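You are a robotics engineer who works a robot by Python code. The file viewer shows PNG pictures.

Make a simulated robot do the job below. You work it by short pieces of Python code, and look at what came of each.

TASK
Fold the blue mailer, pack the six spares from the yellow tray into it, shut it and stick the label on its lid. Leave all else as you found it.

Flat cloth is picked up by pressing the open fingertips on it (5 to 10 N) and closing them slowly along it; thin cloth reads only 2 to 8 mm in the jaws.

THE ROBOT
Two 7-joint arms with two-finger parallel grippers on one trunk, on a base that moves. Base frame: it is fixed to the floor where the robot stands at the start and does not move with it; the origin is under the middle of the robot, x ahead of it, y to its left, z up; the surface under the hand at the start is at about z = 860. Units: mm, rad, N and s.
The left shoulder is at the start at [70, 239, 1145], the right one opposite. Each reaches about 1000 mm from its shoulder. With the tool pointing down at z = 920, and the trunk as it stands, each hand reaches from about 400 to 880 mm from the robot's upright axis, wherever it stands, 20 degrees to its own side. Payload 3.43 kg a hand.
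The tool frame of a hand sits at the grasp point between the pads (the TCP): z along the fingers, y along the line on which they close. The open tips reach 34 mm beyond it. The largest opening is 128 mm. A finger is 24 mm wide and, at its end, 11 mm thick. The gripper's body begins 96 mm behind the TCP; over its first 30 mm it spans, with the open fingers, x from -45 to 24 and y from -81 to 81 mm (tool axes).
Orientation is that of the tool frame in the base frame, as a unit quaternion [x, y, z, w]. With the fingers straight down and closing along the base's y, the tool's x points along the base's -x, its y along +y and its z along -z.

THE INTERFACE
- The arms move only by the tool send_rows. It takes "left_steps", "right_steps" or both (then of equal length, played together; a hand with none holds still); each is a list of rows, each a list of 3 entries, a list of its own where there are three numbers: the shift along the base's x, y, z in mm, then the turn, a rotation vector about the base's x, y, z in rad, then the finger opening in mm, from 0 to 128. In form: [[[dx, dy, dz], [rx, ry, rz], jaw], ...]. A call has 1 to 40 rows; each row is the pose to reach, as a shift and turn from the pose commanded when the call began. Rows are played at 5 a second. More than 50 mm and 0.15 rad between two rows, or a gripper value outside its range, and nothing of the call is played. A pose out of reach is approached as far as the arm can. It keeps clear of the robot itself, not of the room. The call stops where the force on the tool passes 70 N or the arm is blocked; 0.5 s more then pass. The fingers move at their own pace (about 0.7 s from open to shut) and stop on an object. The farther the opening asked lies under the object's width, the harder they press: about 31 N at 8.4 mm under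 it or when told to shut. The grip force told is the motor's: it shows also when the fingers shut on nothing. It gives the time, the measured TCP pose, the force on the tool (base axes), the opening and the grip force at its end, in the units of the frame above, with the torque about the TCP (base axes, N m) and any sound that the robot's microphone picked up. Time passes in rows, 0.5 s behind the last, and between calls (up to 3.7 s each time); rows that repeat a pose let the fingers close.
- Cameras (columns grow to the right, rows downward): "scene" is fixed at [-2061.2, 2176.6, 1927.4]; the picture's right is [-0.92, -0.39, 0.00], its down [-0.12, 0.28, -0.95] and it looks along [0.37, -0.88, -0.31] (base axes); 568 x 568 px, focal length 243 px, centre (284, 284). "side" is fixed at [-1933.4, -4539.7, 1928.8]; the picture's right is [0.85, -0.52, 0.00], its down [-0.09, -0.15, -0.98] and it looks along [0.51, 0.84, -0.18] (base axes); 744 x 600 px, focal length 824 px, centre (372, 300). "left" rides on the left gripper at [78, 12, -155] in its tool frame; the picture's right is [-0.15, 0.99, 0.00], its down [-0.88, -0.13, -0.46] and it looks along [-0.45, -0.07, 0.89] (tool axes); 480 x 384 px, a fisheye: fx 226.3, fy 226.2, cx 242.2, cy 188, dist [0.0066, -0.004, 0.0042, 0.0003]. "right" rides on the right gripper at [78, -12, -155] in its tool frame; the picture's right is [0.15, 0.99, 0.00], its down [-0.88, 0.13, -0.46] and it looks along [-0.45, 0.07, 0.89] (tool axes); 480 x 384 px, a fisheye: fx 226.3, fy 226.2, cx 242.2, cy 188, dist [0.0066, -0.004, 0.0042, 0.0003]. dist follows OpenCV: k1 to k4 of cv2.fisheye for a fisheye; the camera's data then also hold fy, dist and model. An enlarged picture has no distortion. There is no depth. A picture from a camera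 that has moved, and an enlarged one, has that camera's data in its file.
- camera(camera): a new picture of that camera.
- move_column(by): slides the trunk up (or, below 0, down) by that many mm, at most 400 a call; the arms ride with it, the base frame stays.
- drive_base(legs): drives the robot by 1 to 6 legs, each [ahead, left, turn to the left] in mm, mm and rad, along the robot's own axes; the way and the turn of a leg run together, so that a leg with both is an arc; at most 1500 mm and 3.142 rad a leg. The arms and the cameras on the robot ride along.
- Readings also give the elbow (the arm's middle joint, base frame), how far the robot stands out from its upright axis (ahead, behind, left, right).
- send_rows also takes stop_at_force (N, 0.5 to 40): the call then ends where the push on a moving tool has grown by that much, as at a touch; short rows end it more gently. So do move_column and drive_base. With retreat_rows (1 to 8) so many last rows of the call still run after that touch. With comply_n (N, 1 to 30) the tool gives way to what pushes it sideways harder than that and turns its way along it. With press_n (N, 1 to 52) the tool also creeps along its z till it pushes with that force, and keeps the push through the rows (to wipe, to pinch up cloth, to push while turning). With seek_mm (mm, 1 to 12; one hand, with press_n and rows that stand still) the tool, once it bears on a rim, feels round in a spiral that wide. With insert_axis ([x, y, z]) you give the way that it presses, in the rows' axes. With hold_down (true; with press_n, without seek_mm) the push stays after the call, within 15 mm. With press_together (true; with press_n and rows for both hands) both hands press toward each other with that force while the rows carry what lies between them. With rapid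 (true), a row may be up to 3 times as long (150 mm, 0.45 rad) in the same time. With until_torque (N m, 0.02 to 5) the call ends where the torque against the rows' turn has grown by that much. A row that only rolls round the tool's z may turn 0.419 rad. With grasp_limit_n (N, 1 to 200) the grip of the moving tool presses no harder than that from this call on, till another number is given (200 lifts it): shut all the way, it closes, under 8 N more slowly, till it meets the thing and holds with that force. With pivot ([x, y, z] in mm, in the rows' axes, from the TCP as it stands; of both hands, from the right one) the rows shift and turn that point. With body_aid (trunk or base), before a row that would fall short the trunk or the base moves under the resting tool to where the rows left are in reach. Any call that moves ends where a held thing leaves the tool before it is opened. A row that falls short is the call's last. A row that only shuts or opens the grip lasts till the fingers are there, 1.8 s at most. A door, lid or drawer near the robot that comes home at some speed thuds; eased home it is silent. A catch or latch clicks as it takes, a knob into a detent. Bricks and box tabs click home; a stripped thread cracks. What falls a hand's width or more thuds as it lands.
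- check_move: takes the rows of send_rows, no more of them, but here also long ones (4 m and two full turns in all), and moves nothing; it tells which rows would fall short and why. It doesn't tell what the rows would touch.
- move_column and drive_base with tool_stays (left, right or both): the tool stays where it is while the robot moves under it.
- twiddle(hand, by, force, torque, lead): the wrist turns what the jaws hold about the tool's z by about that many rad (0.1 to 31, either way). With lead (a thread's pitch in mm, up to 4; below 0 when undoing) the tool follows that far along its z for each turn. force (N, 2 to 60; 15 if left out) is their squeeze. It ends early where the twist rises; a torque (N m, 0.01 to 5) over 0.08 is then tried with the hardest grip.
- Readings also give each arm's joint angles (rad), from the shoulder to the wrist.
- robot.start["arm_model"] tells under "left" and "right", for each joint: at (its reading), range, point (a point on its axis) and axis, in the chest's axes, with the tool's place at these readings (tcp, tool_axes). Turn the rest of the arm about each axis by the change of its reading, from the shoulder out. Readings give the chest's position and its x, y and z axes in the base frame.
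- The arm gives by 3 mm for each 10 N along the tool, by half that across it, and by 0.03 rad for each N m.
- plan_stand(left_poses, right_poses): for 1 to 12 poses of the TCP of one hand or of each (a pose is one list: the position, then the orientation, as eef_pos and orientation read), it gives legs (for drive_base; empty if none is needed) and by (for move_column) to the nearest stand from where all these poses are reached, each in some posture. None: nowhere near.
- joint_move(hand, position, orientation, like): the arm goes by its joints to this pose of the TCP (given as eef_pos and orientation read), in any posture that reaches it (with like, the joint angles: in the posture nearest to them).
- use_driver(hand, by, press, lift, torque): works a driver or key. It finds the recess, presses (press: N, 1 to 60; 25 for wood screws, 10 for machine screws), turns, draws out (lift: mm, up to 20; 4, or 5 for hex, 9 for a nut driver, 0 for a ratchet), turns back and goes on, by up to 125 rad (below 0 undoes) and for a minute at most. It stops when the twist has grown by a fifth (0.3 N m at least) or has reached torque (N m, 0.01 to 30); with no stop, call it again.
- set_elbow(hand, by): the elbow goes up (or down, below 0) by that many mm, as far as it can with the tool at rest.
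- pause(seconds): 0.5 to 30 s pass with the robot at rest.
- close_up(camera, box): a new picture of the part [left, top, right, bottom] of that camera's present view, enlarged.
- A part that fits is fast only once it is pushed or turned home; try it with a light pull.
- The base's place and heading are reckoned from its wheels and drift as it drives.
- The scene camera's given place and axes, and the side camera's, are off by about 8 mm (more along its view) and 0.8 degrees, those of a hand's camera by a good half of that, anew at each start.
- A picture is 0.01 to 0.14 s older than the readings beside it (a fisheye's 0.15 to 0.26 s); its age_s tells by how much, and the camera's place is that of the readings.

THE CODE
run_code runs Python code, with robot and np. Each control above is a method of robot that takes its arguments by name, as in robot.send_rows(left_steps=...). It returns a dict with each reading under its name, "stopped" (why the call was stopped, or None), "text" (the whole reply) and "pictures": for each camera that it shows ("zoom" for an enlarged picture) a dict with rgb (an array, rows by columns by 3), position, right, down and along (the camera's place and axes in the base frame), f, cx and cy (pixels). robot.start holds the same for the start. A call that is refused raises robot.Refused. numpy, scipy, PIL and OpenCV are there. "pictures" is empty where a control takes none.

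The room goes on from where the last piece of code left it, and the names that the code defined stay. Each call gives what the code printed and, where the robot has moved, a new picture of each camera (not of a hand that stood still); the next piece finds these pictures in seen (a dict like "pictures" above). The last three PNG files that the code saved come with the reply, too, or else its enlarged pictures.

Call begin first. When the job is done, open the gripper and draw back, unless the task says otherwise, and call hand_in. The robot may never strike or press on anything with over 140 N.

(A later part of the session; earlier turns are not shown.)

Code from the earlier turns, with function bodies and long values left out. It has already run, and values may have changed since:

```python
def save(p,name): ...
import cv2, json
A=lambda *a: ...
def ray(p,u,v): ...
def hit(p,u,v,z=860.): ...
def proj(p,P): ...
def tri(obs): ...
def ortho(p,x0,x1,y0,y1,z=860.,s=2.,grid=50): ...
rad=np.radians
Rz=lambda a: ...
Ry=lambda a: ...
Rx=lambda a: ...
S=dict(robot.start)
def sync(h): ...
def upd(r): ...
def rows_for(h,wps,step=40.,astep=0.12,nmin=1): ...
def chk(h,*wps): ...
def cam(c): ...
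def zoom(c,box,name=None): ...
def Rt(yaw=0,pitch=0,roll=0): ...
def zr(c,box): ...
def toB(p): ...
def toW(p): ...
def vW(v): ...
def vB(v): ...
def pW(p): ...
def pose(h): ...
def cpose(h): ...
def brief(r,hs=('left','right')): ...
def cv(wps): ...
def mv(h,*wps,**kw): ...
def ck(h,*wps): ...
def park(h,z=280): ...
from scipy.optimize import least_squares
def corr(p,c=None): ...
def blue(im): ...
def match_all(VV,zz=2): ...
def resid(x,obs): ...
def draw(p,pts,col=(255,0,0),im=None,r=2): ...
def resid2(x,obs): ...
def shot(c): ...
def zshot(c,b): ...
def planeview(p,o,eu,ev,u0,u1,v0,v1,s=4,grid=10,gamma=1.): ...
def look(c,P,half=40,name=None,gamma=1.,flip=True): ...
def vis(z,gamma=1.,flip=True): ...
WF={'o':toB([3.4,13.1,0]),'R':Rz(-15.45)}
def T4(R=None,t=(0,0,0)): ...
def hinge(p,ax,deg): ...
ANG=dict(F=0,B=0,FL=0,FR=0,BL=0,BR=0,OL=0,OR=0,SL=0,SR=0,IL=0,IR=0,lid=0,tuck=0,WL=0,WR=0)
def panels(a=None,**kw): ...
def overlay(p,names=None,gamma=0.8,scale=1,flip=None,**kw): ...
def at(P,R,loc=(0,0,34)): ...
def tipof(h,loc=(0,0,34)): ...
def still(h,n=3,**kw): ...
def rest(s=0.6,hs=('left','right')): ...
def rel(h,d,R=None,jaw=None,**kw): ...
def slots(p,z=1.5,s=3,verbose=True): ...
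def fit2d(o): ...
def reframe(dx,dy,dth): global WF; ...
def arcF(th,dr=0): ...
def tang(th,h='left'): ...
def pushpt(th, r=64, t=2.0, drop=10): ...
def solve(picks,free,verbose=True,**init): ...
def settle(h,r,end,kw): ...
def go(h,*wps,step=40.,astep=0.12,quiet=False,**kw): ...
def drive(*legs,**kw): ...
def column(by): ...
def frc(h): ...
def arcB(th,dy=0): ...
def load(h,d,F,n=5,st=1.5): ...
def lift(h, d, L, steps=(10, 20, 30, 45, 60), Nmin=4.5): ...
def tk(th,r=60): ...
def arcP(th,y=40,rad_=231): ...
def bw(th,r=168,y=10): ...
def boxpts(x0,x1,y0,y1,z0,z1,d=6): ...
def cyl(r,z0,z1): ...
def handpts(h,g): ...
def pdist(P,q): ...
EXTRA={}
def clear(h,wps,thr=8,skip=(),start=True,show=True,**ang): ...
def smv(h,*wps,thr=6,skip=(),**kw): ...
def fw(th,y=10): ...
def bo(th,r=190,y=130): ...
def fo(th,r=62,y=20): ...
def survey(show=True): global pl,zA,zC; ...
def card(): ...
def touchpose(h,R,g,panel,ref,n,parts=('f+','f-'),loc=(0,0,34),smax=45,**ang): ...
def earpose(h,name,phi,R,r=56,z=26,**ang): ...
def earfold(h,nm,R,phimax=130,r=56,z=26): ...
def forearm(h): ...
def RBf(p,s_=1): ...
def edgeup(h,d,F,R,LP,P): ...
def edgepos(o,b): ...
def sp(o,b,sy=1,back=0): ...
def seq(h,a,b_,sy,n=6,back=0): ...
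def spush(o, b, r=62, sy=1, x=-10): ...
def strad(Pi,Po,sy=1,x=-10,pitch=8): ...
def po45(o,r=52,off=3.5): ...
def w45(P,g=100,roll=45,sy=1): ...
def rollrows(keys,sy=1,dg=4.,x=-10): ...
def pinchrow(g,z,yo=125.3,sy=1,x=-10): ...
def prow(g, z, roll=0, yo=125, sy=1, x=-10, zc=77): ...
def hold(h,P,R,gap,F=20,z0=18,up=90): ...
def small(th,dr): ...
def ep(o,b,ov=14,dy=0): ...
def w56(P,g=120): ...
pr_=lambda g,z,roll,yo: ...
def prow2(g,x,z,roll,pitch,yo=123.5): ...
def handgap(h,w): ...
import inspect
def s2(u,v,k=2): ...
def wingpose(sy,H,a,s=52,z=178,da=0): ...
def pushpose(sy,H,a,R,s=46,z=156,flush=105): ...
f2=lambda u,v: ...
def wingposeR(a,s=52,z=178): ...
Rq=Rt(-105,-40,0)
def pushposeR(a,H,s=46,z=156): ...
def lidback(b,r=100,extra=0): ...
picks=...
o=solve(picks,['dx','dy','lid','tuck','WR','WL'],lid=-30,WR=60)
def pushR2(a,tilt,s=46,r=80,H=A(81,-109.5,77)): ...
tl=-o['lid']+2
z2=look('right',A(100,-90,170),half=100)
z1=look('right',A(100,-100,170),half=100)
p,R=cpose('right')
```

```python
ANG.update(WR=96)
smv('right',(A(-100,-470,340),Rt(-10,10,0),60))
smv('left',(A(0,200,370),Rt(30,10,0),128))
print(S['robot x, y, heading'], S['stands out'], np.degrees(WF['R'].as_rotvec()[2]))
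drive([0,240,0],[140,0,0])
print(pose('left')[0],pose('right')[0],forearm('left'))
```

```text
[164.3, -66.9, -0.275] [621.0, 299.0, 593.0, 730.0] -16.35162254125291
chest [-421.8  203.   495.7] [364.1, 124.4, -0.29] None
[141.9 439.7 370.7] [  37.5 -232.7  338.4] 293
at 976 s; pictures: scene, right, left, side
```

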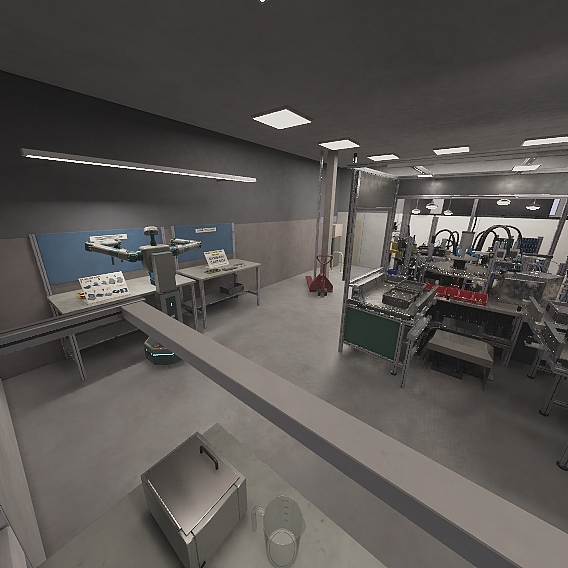

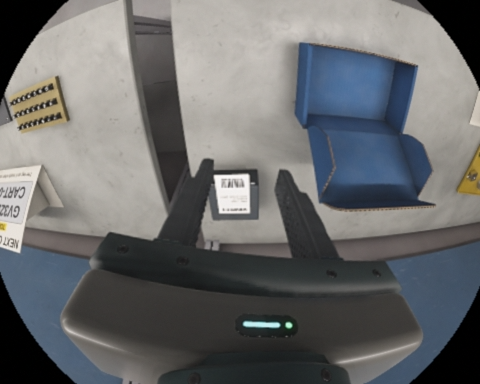

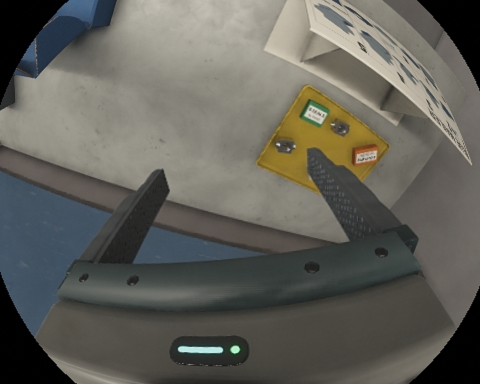

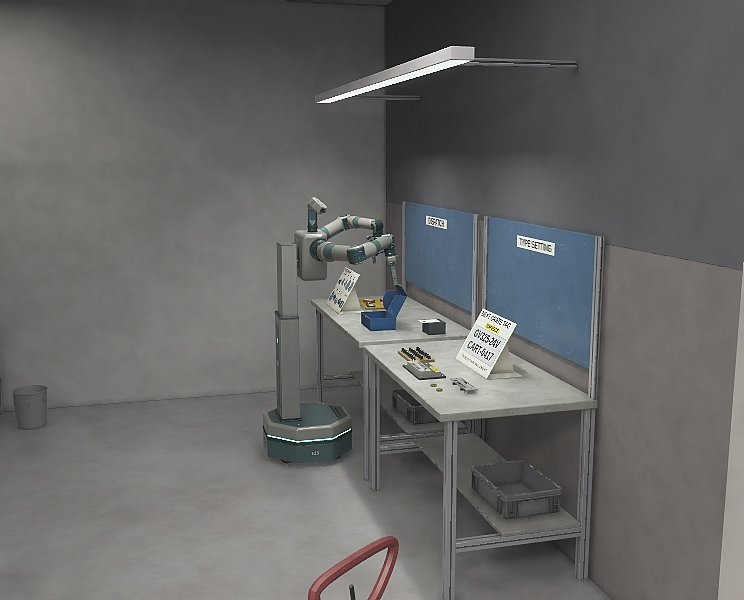

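```python
za=look('left',A(255,660,0),half=80)
ck('left',(A(270,640,300),Rt(0,5,0)))
smv('left',(A(230,560,360),Rt(10,5,0),128),(A(290,660,290),Rt(0,5,0),128))
print(forearm('left'),toW(S['left_elbow']))
zb=look('left',A(255,660,0),half=100)
save(cv2.resize(vis(zb,0.9,True),None,fx=2,fy=2,interpolation=cv2.INTER_CUBIC),'a.png')
save(cv2.resize(vis(za,0.9,True),None,fx=2,fy=2,interpolation=cv2.INTER_CUBIC),'b.png')
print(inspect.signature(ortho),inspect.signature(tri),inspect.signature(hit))
```

```text
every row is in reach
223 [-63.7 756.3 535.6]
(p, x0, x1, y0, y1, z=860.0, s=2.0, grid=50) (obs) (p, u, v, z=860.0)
at 979 s; pictures: scene, left, side, a.png, b.png
```

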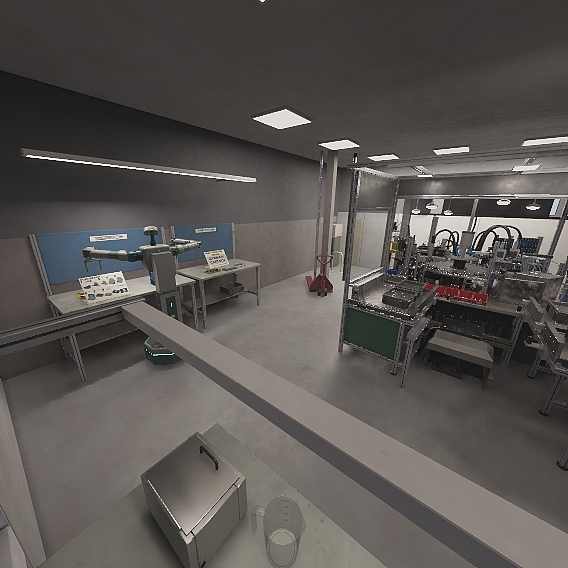

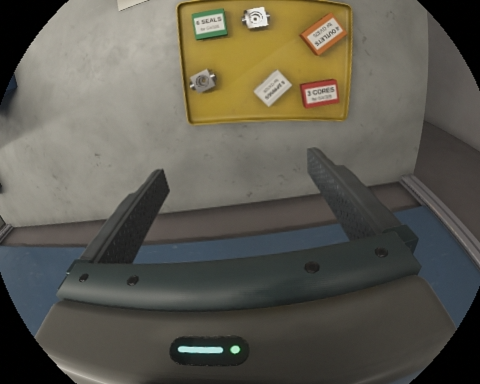

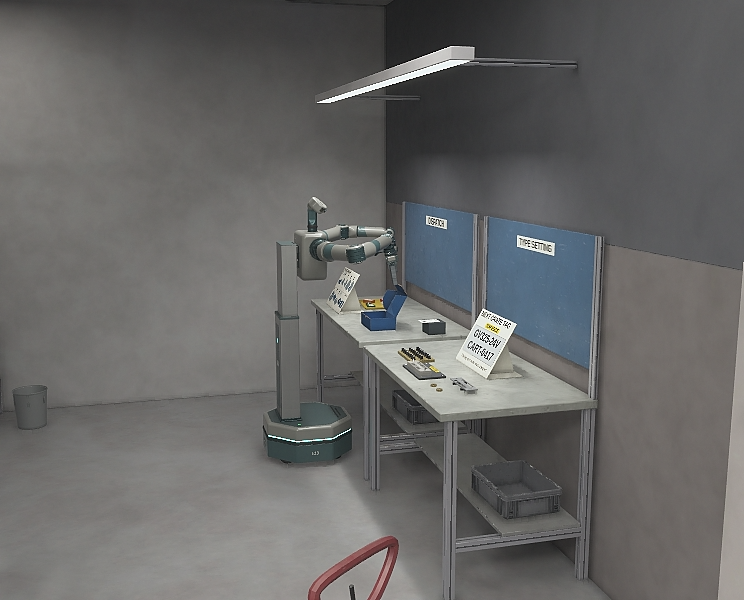

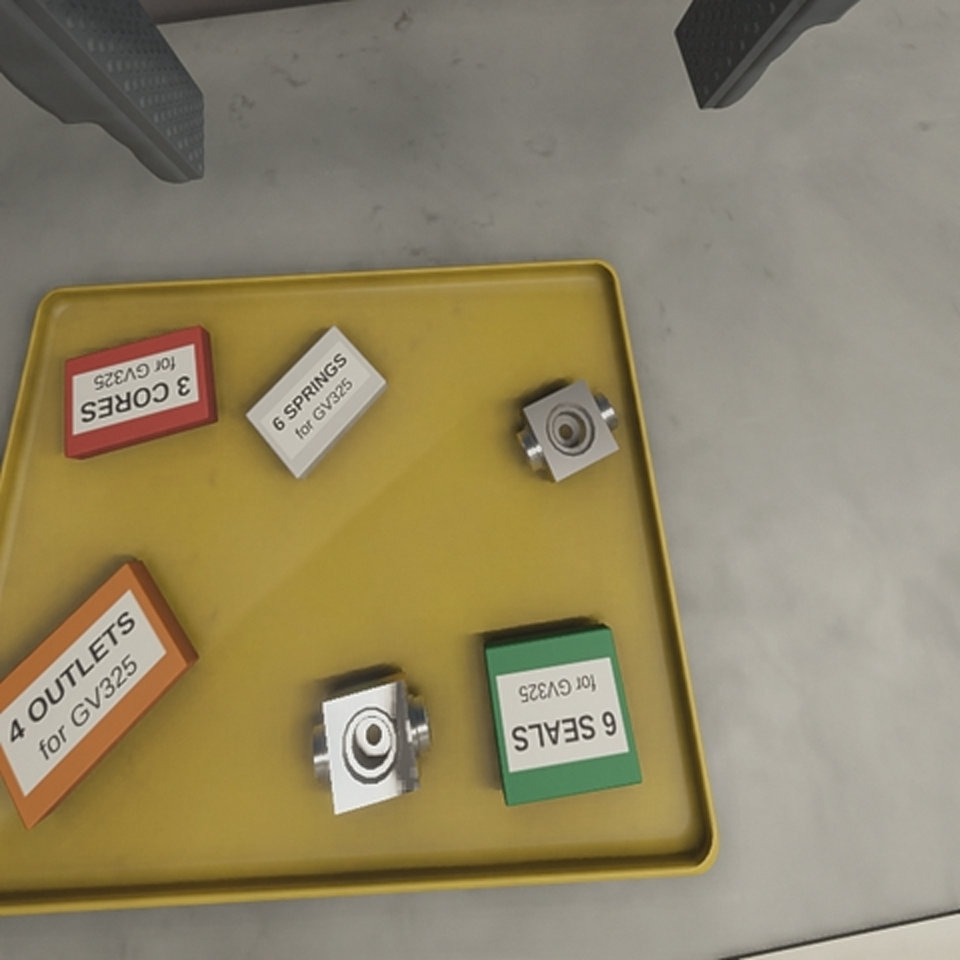

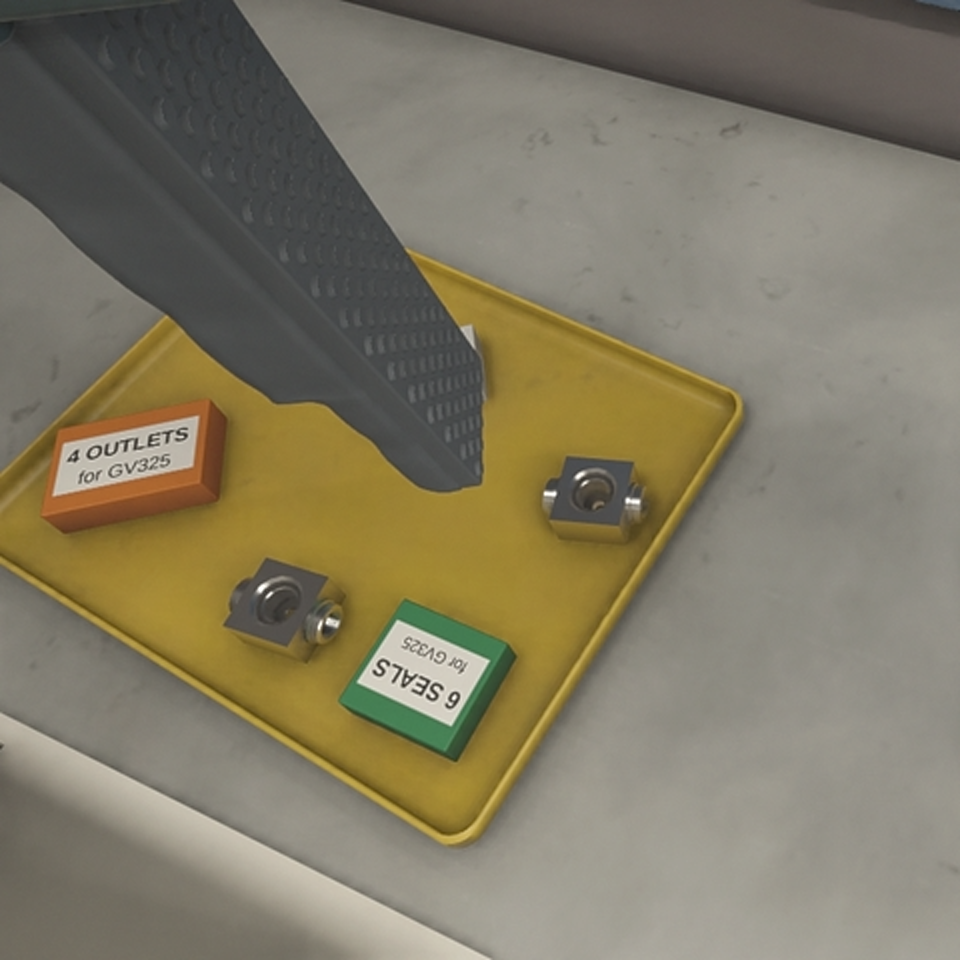

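```python
smv('left',(A(215,680,190),Rt(0,0,0),128))
print(forearm('left'),toW(S['left_elbow']))
zc=look('left',A(215,690,0),half=112)
save(cv2.resize(vis(zc,0.9,True),None,fx=2,fy=2,interpolation=cv2.INTER_CUBIC),'a.png')
```

```text
154 [-102.5  792.6  491.4]
at 980 s; pictures: scene, left, side, a.png
```

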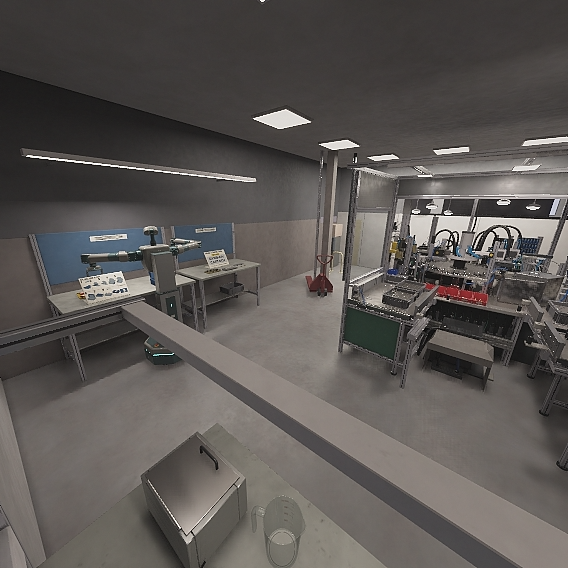

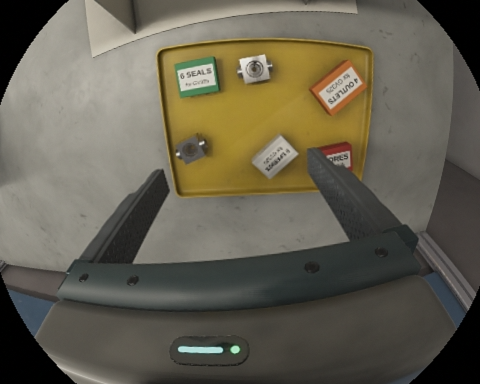

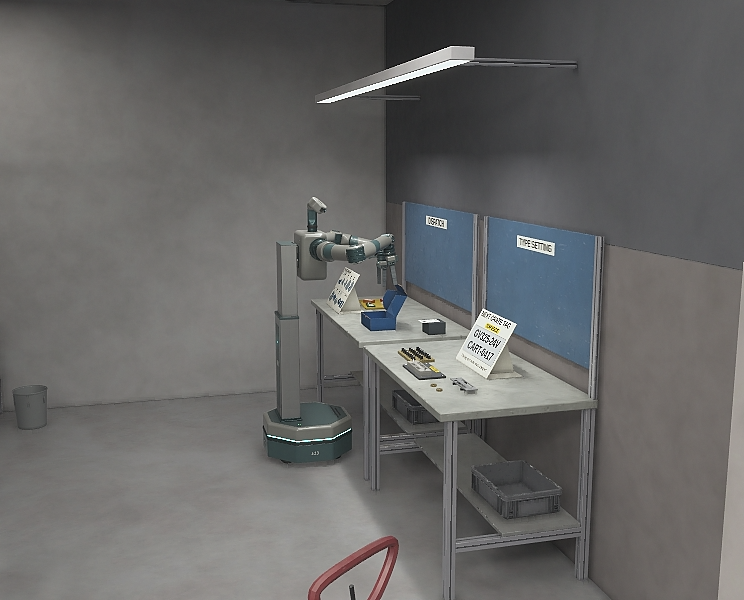

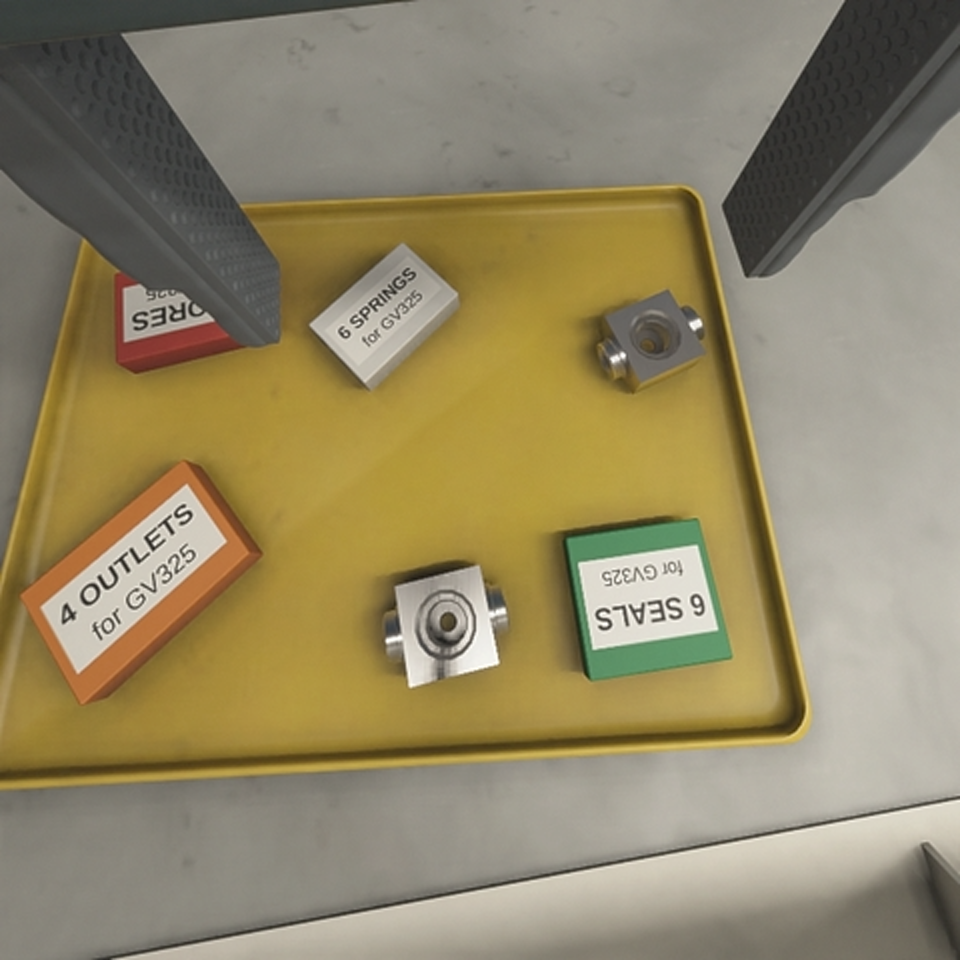

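```python
PK={'green':{'b':[(486,647),(609,626),(641,781),(509,805)],'c':[(566,538),(698,519),(732,658),(592,680)],'a':[(405,600),(508,644),(448,755),(340,702)]},
'orange':{'b':[(128,563),(190,665),(29,828),None],'c':[(182,462),(249,555),(83,702),(22,597)],'a':[(210,400),(200,481),(41,519),(57,433)]},
'red':{'b':[(65,360),(199,326),(206,423),(66,457)],'c':[(115,273),None,None,(116,362)]},
'white':{'b':[(335,327),(385,381),(298,474),(247,414)],'c':[(403,244),(458,295),(366,378),(309,324)]},
'vA':{'b':[(583,379),(619,447),(557,480),(523,408)],'c':[(669,290),(703,351),(635,384),(605,319)],'a':[(634,462),(622,526),(553,521),(566,457)]},
'vB':{'b':[(323,701),(392,682),(402,795),(335,813)],'c':[(394,587),(477,565),(498,664),(410,687)],'a':[(267,558),(329,578),(290,646),(224,623)]}}
PIC={'a':za,'b':zb,'c':zc}
IT={}
for n,d in PK.items():
    Q=np.array([hit(zb,*f2(*uv),25) if uv else hit(zc,*f2(*d['c'][i]),25) for i,uv in enumerate(d['b'])])
    c=Q.mean(0); e=Q[1]-Q[0]
    def model(x):
        R=Rz(x[2]); return np.array([R.apply([sx*x[3]/2,sy*x[4]/2,0])+A(x[0],x[1],x[5]) for sx,sy in ((-1,1),(1,1),(1,-1),(-1,-1))])
    def f(x):
        M=model(x); return np.concatenate([proj(PIC[k],M[i])[0]-f2(*uv) for k,l in d.items() for i,uv in enumerate(l) if uv])
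    s_=least_squares(f,[c[0],c[1],np.degrees(np.arctan2(e[1],e[0])),np.linalg.norm(e),np.linalg.norm(Q[2]-Q[1]),25])
    IT[n]=s_.x; print(n,s_.x.round(1),'rms',np.sqrt((s_.fun**2).mean()).round(2))
# tray rim corners, card foot
for nm,obs in {'trayFR':[(zb,(608,263)),(zc,(692,188)),(za,(742,398))],'trayNR':[(zb,(716,862)),(zc,(808,735)),(za,(462,842))]}.items():
    print(nm,tri([(p,*f2(*uv)) for p,uv in obs]))
print(hit(zb,*f2(48,290),15), EXTRA['card'])
```

```text
green [122.2 636.8 -90.2  55.1  49.7  19.2] rms 0.87
orange [ 157.5  836.8 -144.5   48.5   73.9   23.4] rms 0.9
red [273.5 824.4 -84.2  68.5  46.5  19.7] rms 0.59
white [ 257.7  732.1 -142.4   39.    59.1   14.9] rms 0.65
vA [ 225.6  608.6 -163.9   33.2   34.4   22.3] rms 1.01
vB [123.6 718.1 -85.7  31.8  34.1  23.8] rms 2.18
trayFR (array([304. , 566.2,  12.7]), [0.251235660125507, 1.2291249660012882, 1.0602875640338625])
trayNR (array([ 69.8, 586.7,  13.7]), [0.13844771099869882, 1.77619091316598, 1.9110896029780062])
[332.9 878.2  15. ] [[-155.5  470.9    0. ]
 [  -2.2  468.7  265.3]
 [   0.   892.   265.3]
 [-153.3  894.2    0. ]]
at 980 s; pictures: none, as the robot has not moved
```

```python
smv('right',(A(-60,-420,300),Rt(10,10,0),60))
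smv('left',(A(200,580,220),Rt(0,0,0),128))
column(50)
drive([25,100,0])
print(pose('left')[0],pose('right')[0],forearm('left'),S['trunk travel left (down, up)'])
def itempoly(n,x=None):
    x=IT[n] if x is None else x; R=Rz(x[2])
    return np.array([R.apply([sx*x[3]/2,sy*x[4]/2,0])+A(x[0],x[1],x[5]) for sx,sy in ((-1,1),(1,1),(1,-1),(-1,-1))])
def drawpolys(p,polys,scale=2,gamma=0.9,flip=True):
    im=cv2.resize(vis(p,gamma,False),None,fx=scale,fy=scale,interpolation=cv2.INTER_CUBIC)
    for q in polys:
        pts=np.vstack([np.linspace(q[i],q[(i+1)%len(q)],6) for i in range(len(q))])
        uv=(proj(p,pts)+0.5)*scale-0.5
        cv2.polylines(im,[np.round(np.clip(uv,-3000,3000)*16).astype(np.int32)],True,(0,255,255),1,cv2.LINE_AA,4)
    return np.ascontiguousarray(im[::-1,::-1]) if flip else im
zd=look('left',A(200,690,0),half=112)
save(drawpolys(zd,[itempoly(n) for n in IT]),'a.png')
```

```text
right W [ -52.5 -399.3  305.8] F [-0.2 -0.2  0.5] T [-0.01, -0.01, -0.04] gap 60.1 grip 0.1
  >> right hand out of reach, approached as far as the arm can: row 6 (row 6: joint 7 at its end (1 is at the shoulder); short by 22.0 mm and 0.035 rad)
chest [-424.8  203.4  545.5] None
chest [-397.4  299.1  546.3] [414.9, 207.2, -0.289] None
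[229.1 673.3 269.8] [ -28.1 -303.9  353. ] 236 [-887.0, 53.0]
at 986 s; pictures: scene, right, left, side, a.png
```

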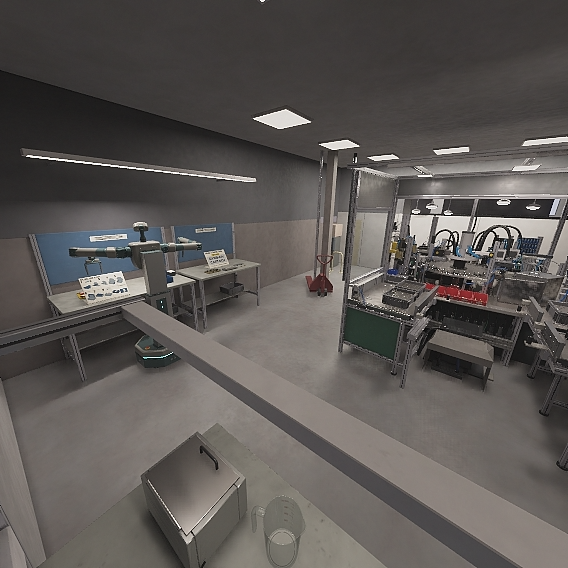

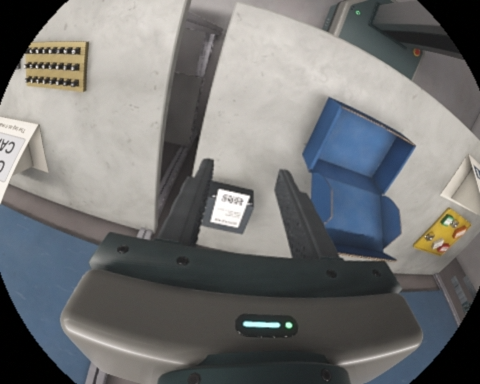

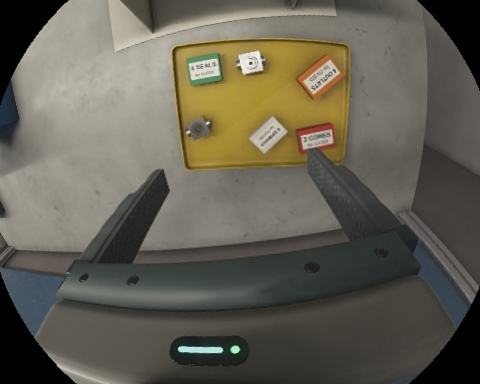

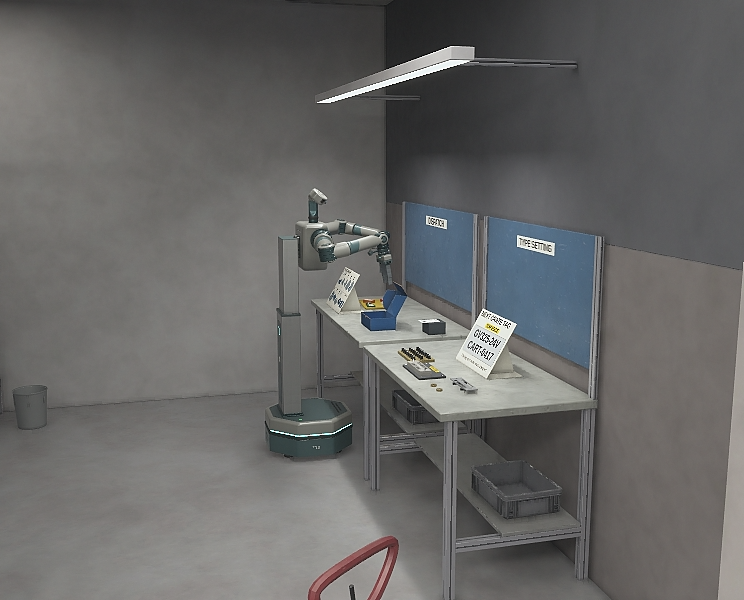

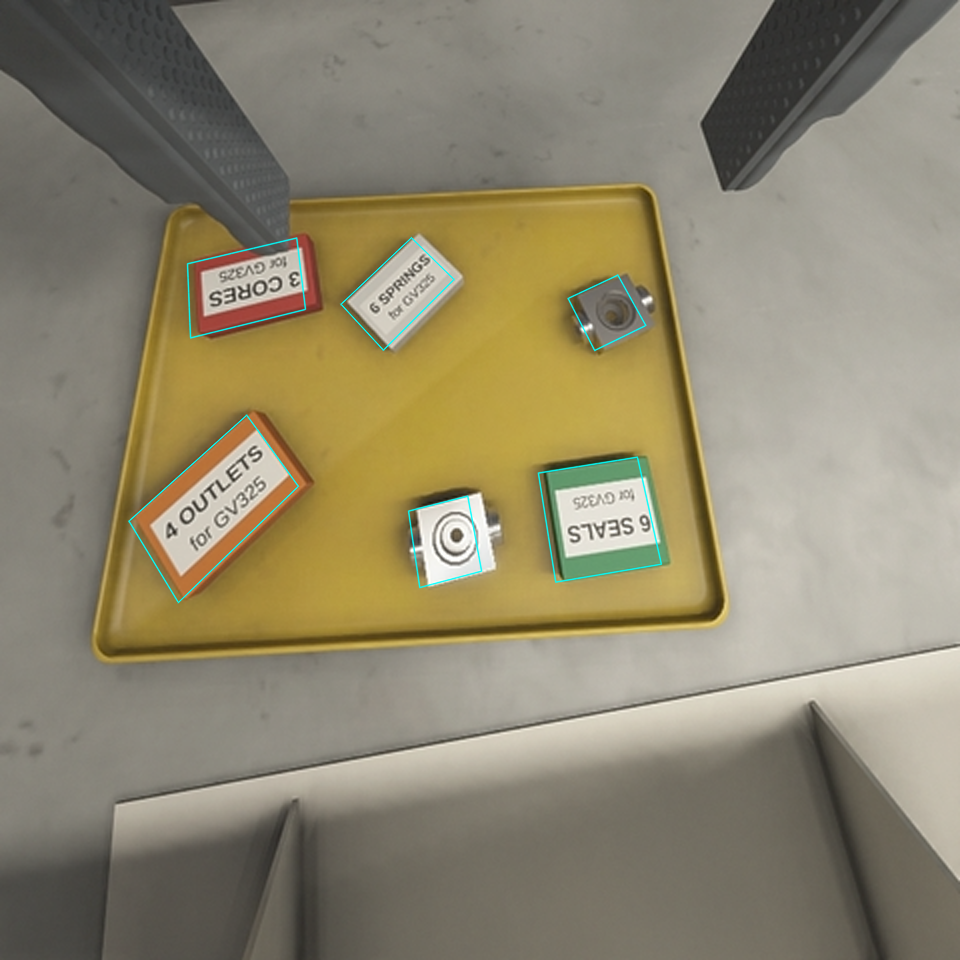

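```python
for n in IT: IT[n][:2]+=A(0.5,-4.5,0)[:2]
sa=hit(zd,*f2(812,703),3); sb=hit(zd,*f2(296,800),3); print(sa,sb,hit(zd,*f2(116,803),3))
for k,q in (('strutA',sa),('strutB',sb)): EXTRA[k]=np.array([[q[0],q[1],0],[-20,q[1],235],[-155,q[1],0]],float)
PSI={'orange':-54.5,'red':-84.2,'white':-52.4,'green':-0.2,'vA':-73.9,'vB':-85.7}
PIT={'orange':0,'red':0,'white':0,'green':0,'vA':18,'vB':18}
WID={'orange':48.5,'red':46.5,'white':39,'green':55,'vA':34,'vB':34}
def gR(n): return Rt(PSI[n],PIT[n],0)
def gP(n,z): return at(A(IT[n][0],IT[n][1],z),gR(n),loc=(0,0,34)) + gR(n).apply([0,0,1])*A(1,1,0)*8
def hover(n,z=45,name='a.png'):
    smv('left',(gP(n,130),gR(n),WID[n]+18)); g1=forearm('left')
    smv('left',(gP(n,z),gR(n)),step=25); print('forearm',g1,forearm('left'),toW(S['left_elbow']))
    zz=look('left',A(IT[n][0],IT[n][1],20),half=55)
    save(drawpolys(zz,[itempoly(n)]),name); return zz
ck('left',(gP('vA',130),gR('vA')),(gP('vA',7),gR('vA')))
zz=hover('vA')
```

```text
[ 28.5 547.9   3. ] [ 28.6 800.5   3. ] [ 39.4 884.6   3. ]
every row is in reach
forearm 142 86 [-51.4 849.8 446.3]
at 991 s; pictures: scene, left, side, a.png
```

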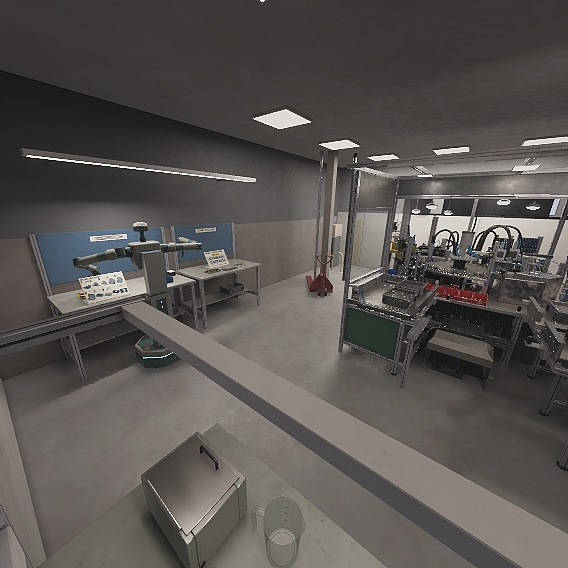

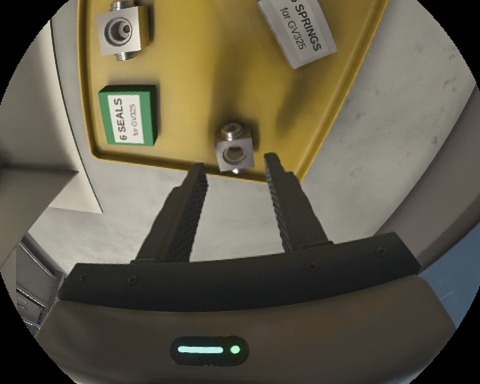

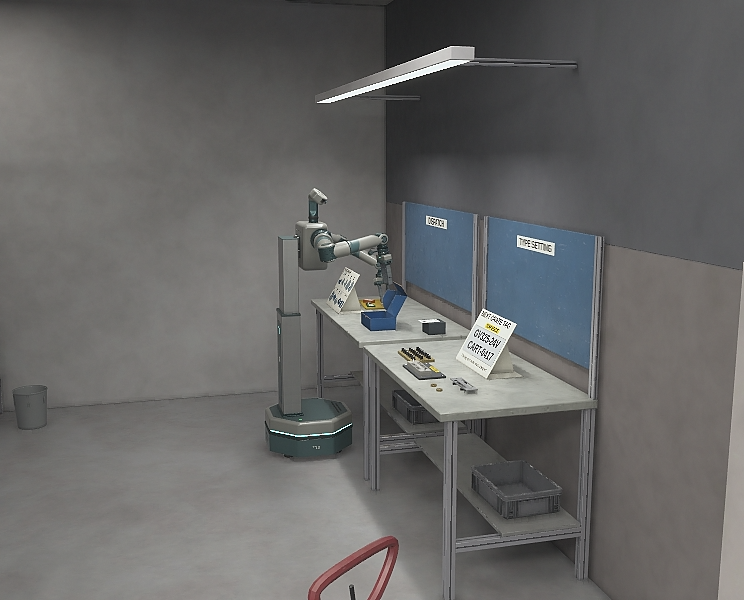

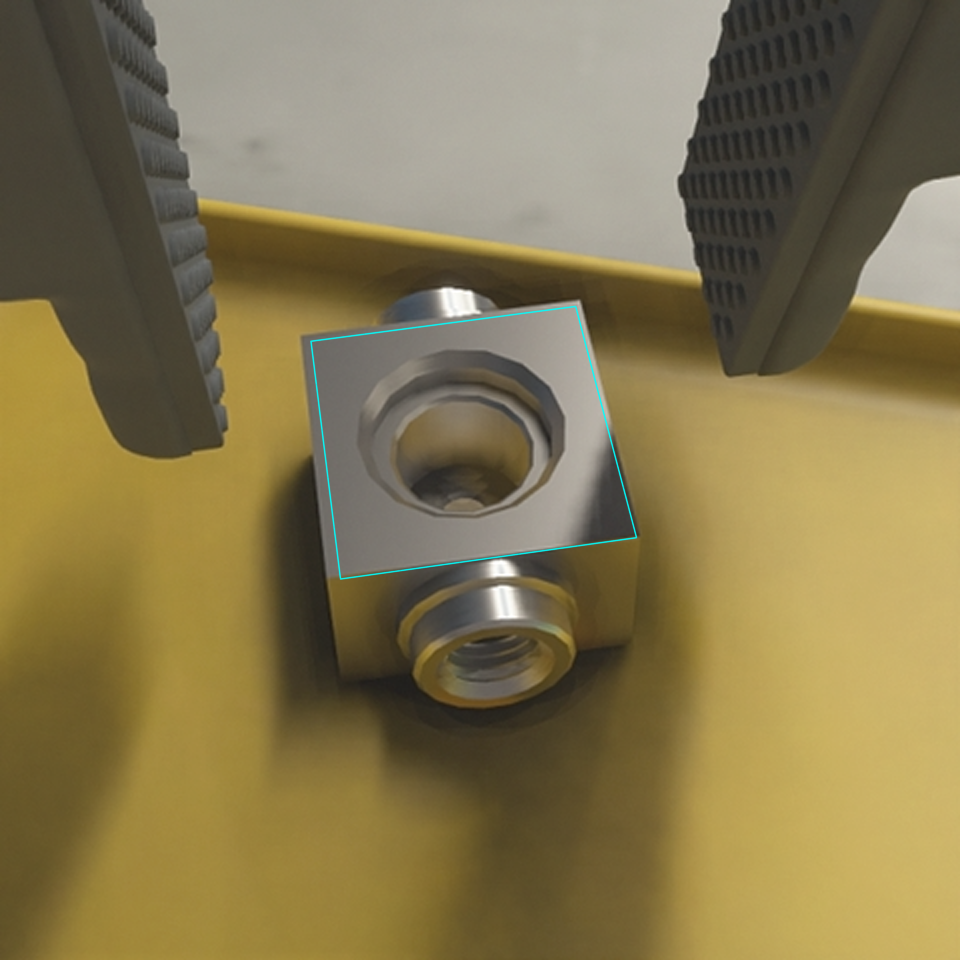

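```python
GZ={}
def grab(n,z,F=25):
    r=mv('left',(gP(n,z),gR(n)),step=5,stop_at_force=4)
    if r['stopped']:
        rel('left',[0,0,2.5],quiet=True)
    print('forearm',forearm('left'))
    mv('left',(None,None,0,7),grasp_limit_n=F)
    GZ[n]=tipof('left')[2]; print('tip z',GZ[n])
    mv('left',(cpose('left')[0]+A(0,0,20),None),step=6,quiet=True)
    mv('left',(cpose('left')[0]+A(0,0,110),None),step=25)
def carry(n,y):
    R=Rt(0,PIT[n],0)
    smv('left',(A(170,520,190),gR(n)),(A(110,330,190),Rt(PSI[n]/2,PIT[n],0)),step=35)
    smv('left',(A(-5,200,180),R),(A(-15,y,165),R),step=35)
    print(pose('left')[0],S['left_finger_gap'],frc('left'))
grab('vA',9.5)
carry('vA',0)
zq=look('left',A(0,0,30),half=125); save(overlay(zq,names=['F','B','SL','SR','WR','WL','base'],scale=2),'a.png')
```

```text
left W [226.4 613.8  41.6] F [ 0.  -0.1  0.2] T [0.02, -0.02, 0.02] gap 51.9 grip 0.0
forearm 69
left W [225.9 613.6  42.4] F [-1.4 -0.7  1.8] T [-0.06, 0.09, -0.03] gap 34.1 grip 24.4
tip z 10.07723595627079
left W [224.2 611.  171.8] F [-0.2  0.3 -2.2] T [0.01, -0.02, -0.02] gap 34.1 grip 24.8
left W [-12.8  14.6 167.1] F [-0.5  0.6 -1.6] T [0.01, 0.01, -0.01] gap 34.1 grip 24.7
  >> left hand out of reach, approached as far as the arm can: row 12 (row 12: the arm would meet the robot's body; short by 12.0 mm and 0.0 rad)
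[-12.8  14.6 167.1] 34.1 [-0.5  0.6 -1.6]
at 1004 s; pictures: scene, left, side, a.png
```

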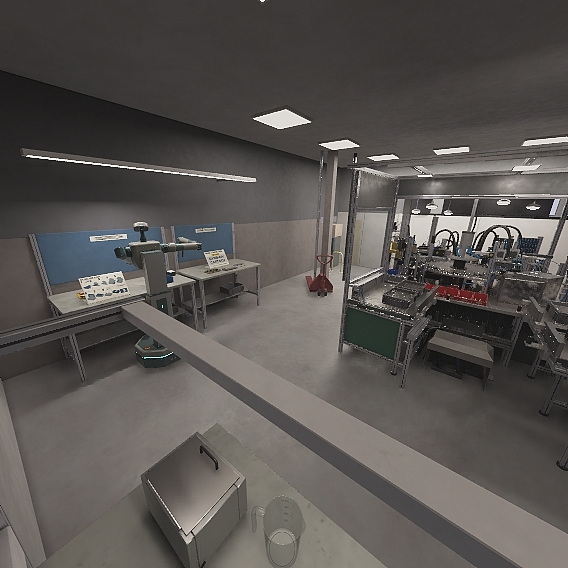

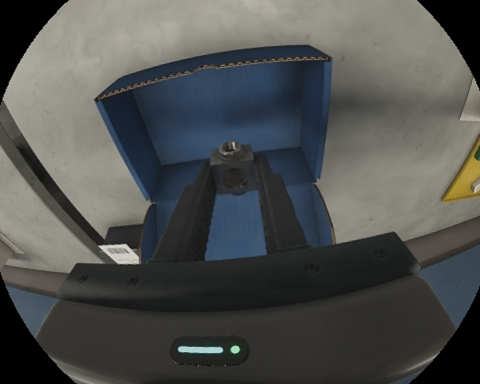

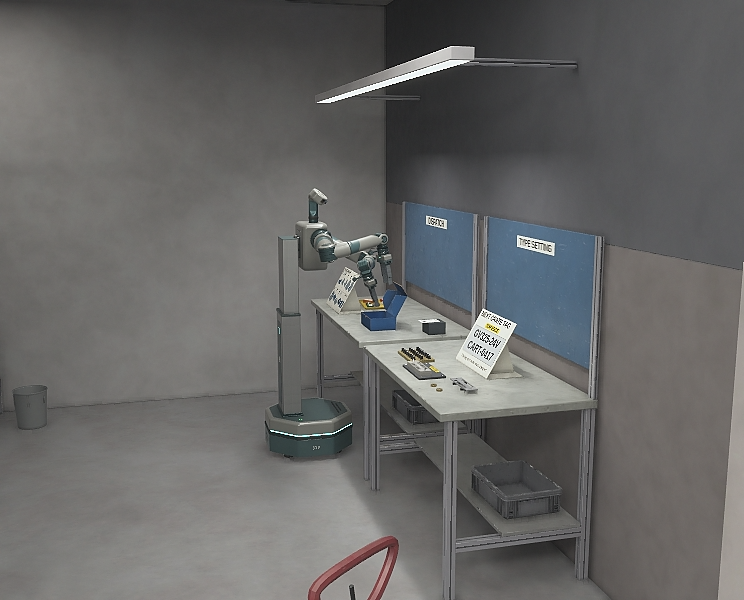

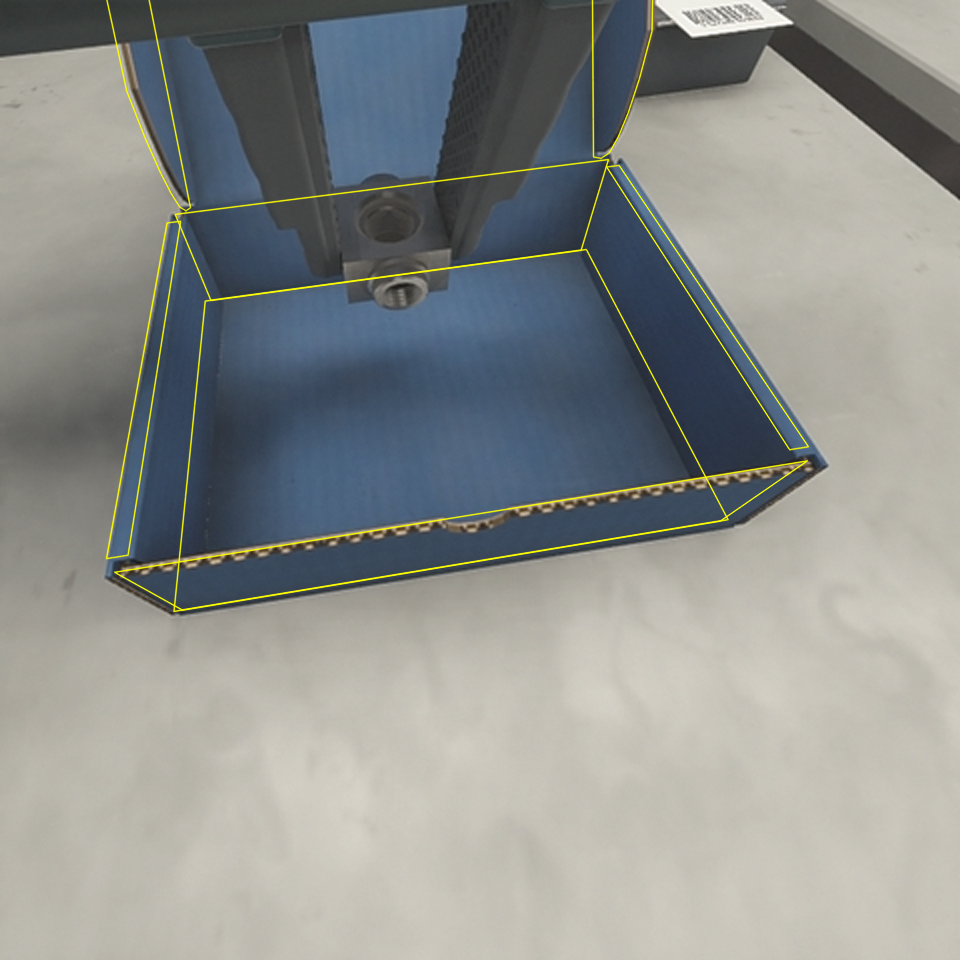

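```python
sync('left')
print(toW(S['left_elbow']),toW(S['right_elbow']),S['left_joint angles'])
SLOT={'vA':(42,-66),'vB':(42,66),'green':(45,0),'white':(-30,67),'orange':(-24,0),'red':(-27,-66)}
def pP(n,z,yaw=0):
    R=Rt(yaw,PIT[n],0); return at(A(SLOT[n][0],SLOT[n][1],z),R)+R.apply([0,0,1])*A(1,1,0)*8,R
for n in ('vA','vB','red'):
    print(n); ck('left',pP(n,100),pP(n,10))
```

```text
[  9.5 340.7 379.4] [-396.6 -361.   523.5] [1.131, -0.403, -1.665, 1.553, 0.867, -1.759, 1.927]
vA
left hand would fall short: row 1, 2 (row 1: joint 2 at its end (1 is at the shoulder); short by 99.0 mm and 0.0 rad; no clear posture reaches the last pose from here; it does with the base 0.0 mm ahead and -100.0 to the left; it does with the tool turned by [-0.471, 0.14, -0.157] rad about the base axes; with body_aid the robot looks for a place from which the rows are in reach)
vB
every row is in reach
red
left hand would fall short: row 1, 2 (row 1: joint 2 at its end (1 is at the shoulder); short by 89.0 mm and 0.314 rad; no clear posture reaches the last pose from here; it does with the base 0.0 mm ahead and -100.0 to the left; it does with the tool turned by [-0.506, 0.14, 0.0] rad about the base axes; with body_aid the robot looks for a place from which the rows are in reach)
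at 1004 s; pictures: scene, side
```

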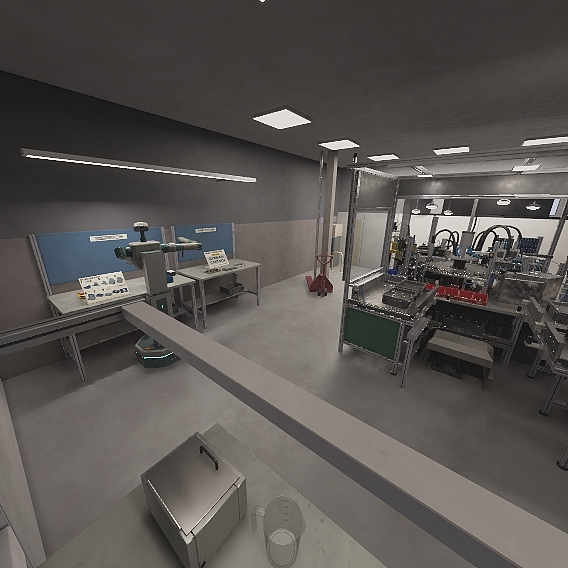

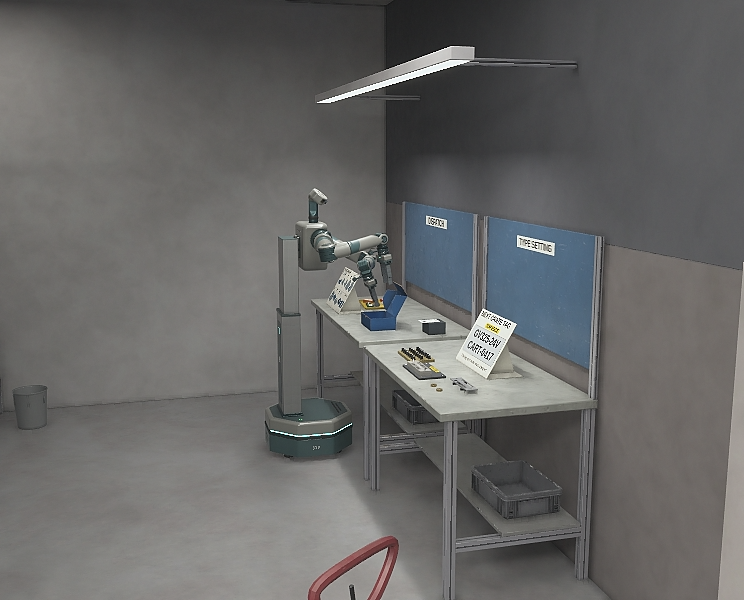

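```python
drive([0,0,-rad(22)])
print(pose('left')[0],pose('right')[0])
for n in ('vA','red'):
    print(n); ck('left',(A(-15,0,165),Rt(0,18,0)),pP(n,100),pP(n,10))
smv('left',(A(-15,0,165),Rt(0,18,0)),step=30)
zq=look('left',A(0,0,30),half=125); save(overlay(zq,names=['F','B','SL','SR','WR','WL','base'],scale=2),'a.png')
```

```text
chest [-399.   297.2  546.7] [415.5, 207.5, -0.676] None
[-147.2 -109.5  166.5] [-279.9 -398.3  354.4]
vA
every row is in reach
red
every row is in reach
at 1008 s; pictures: scene, right, left, side, a.png
```

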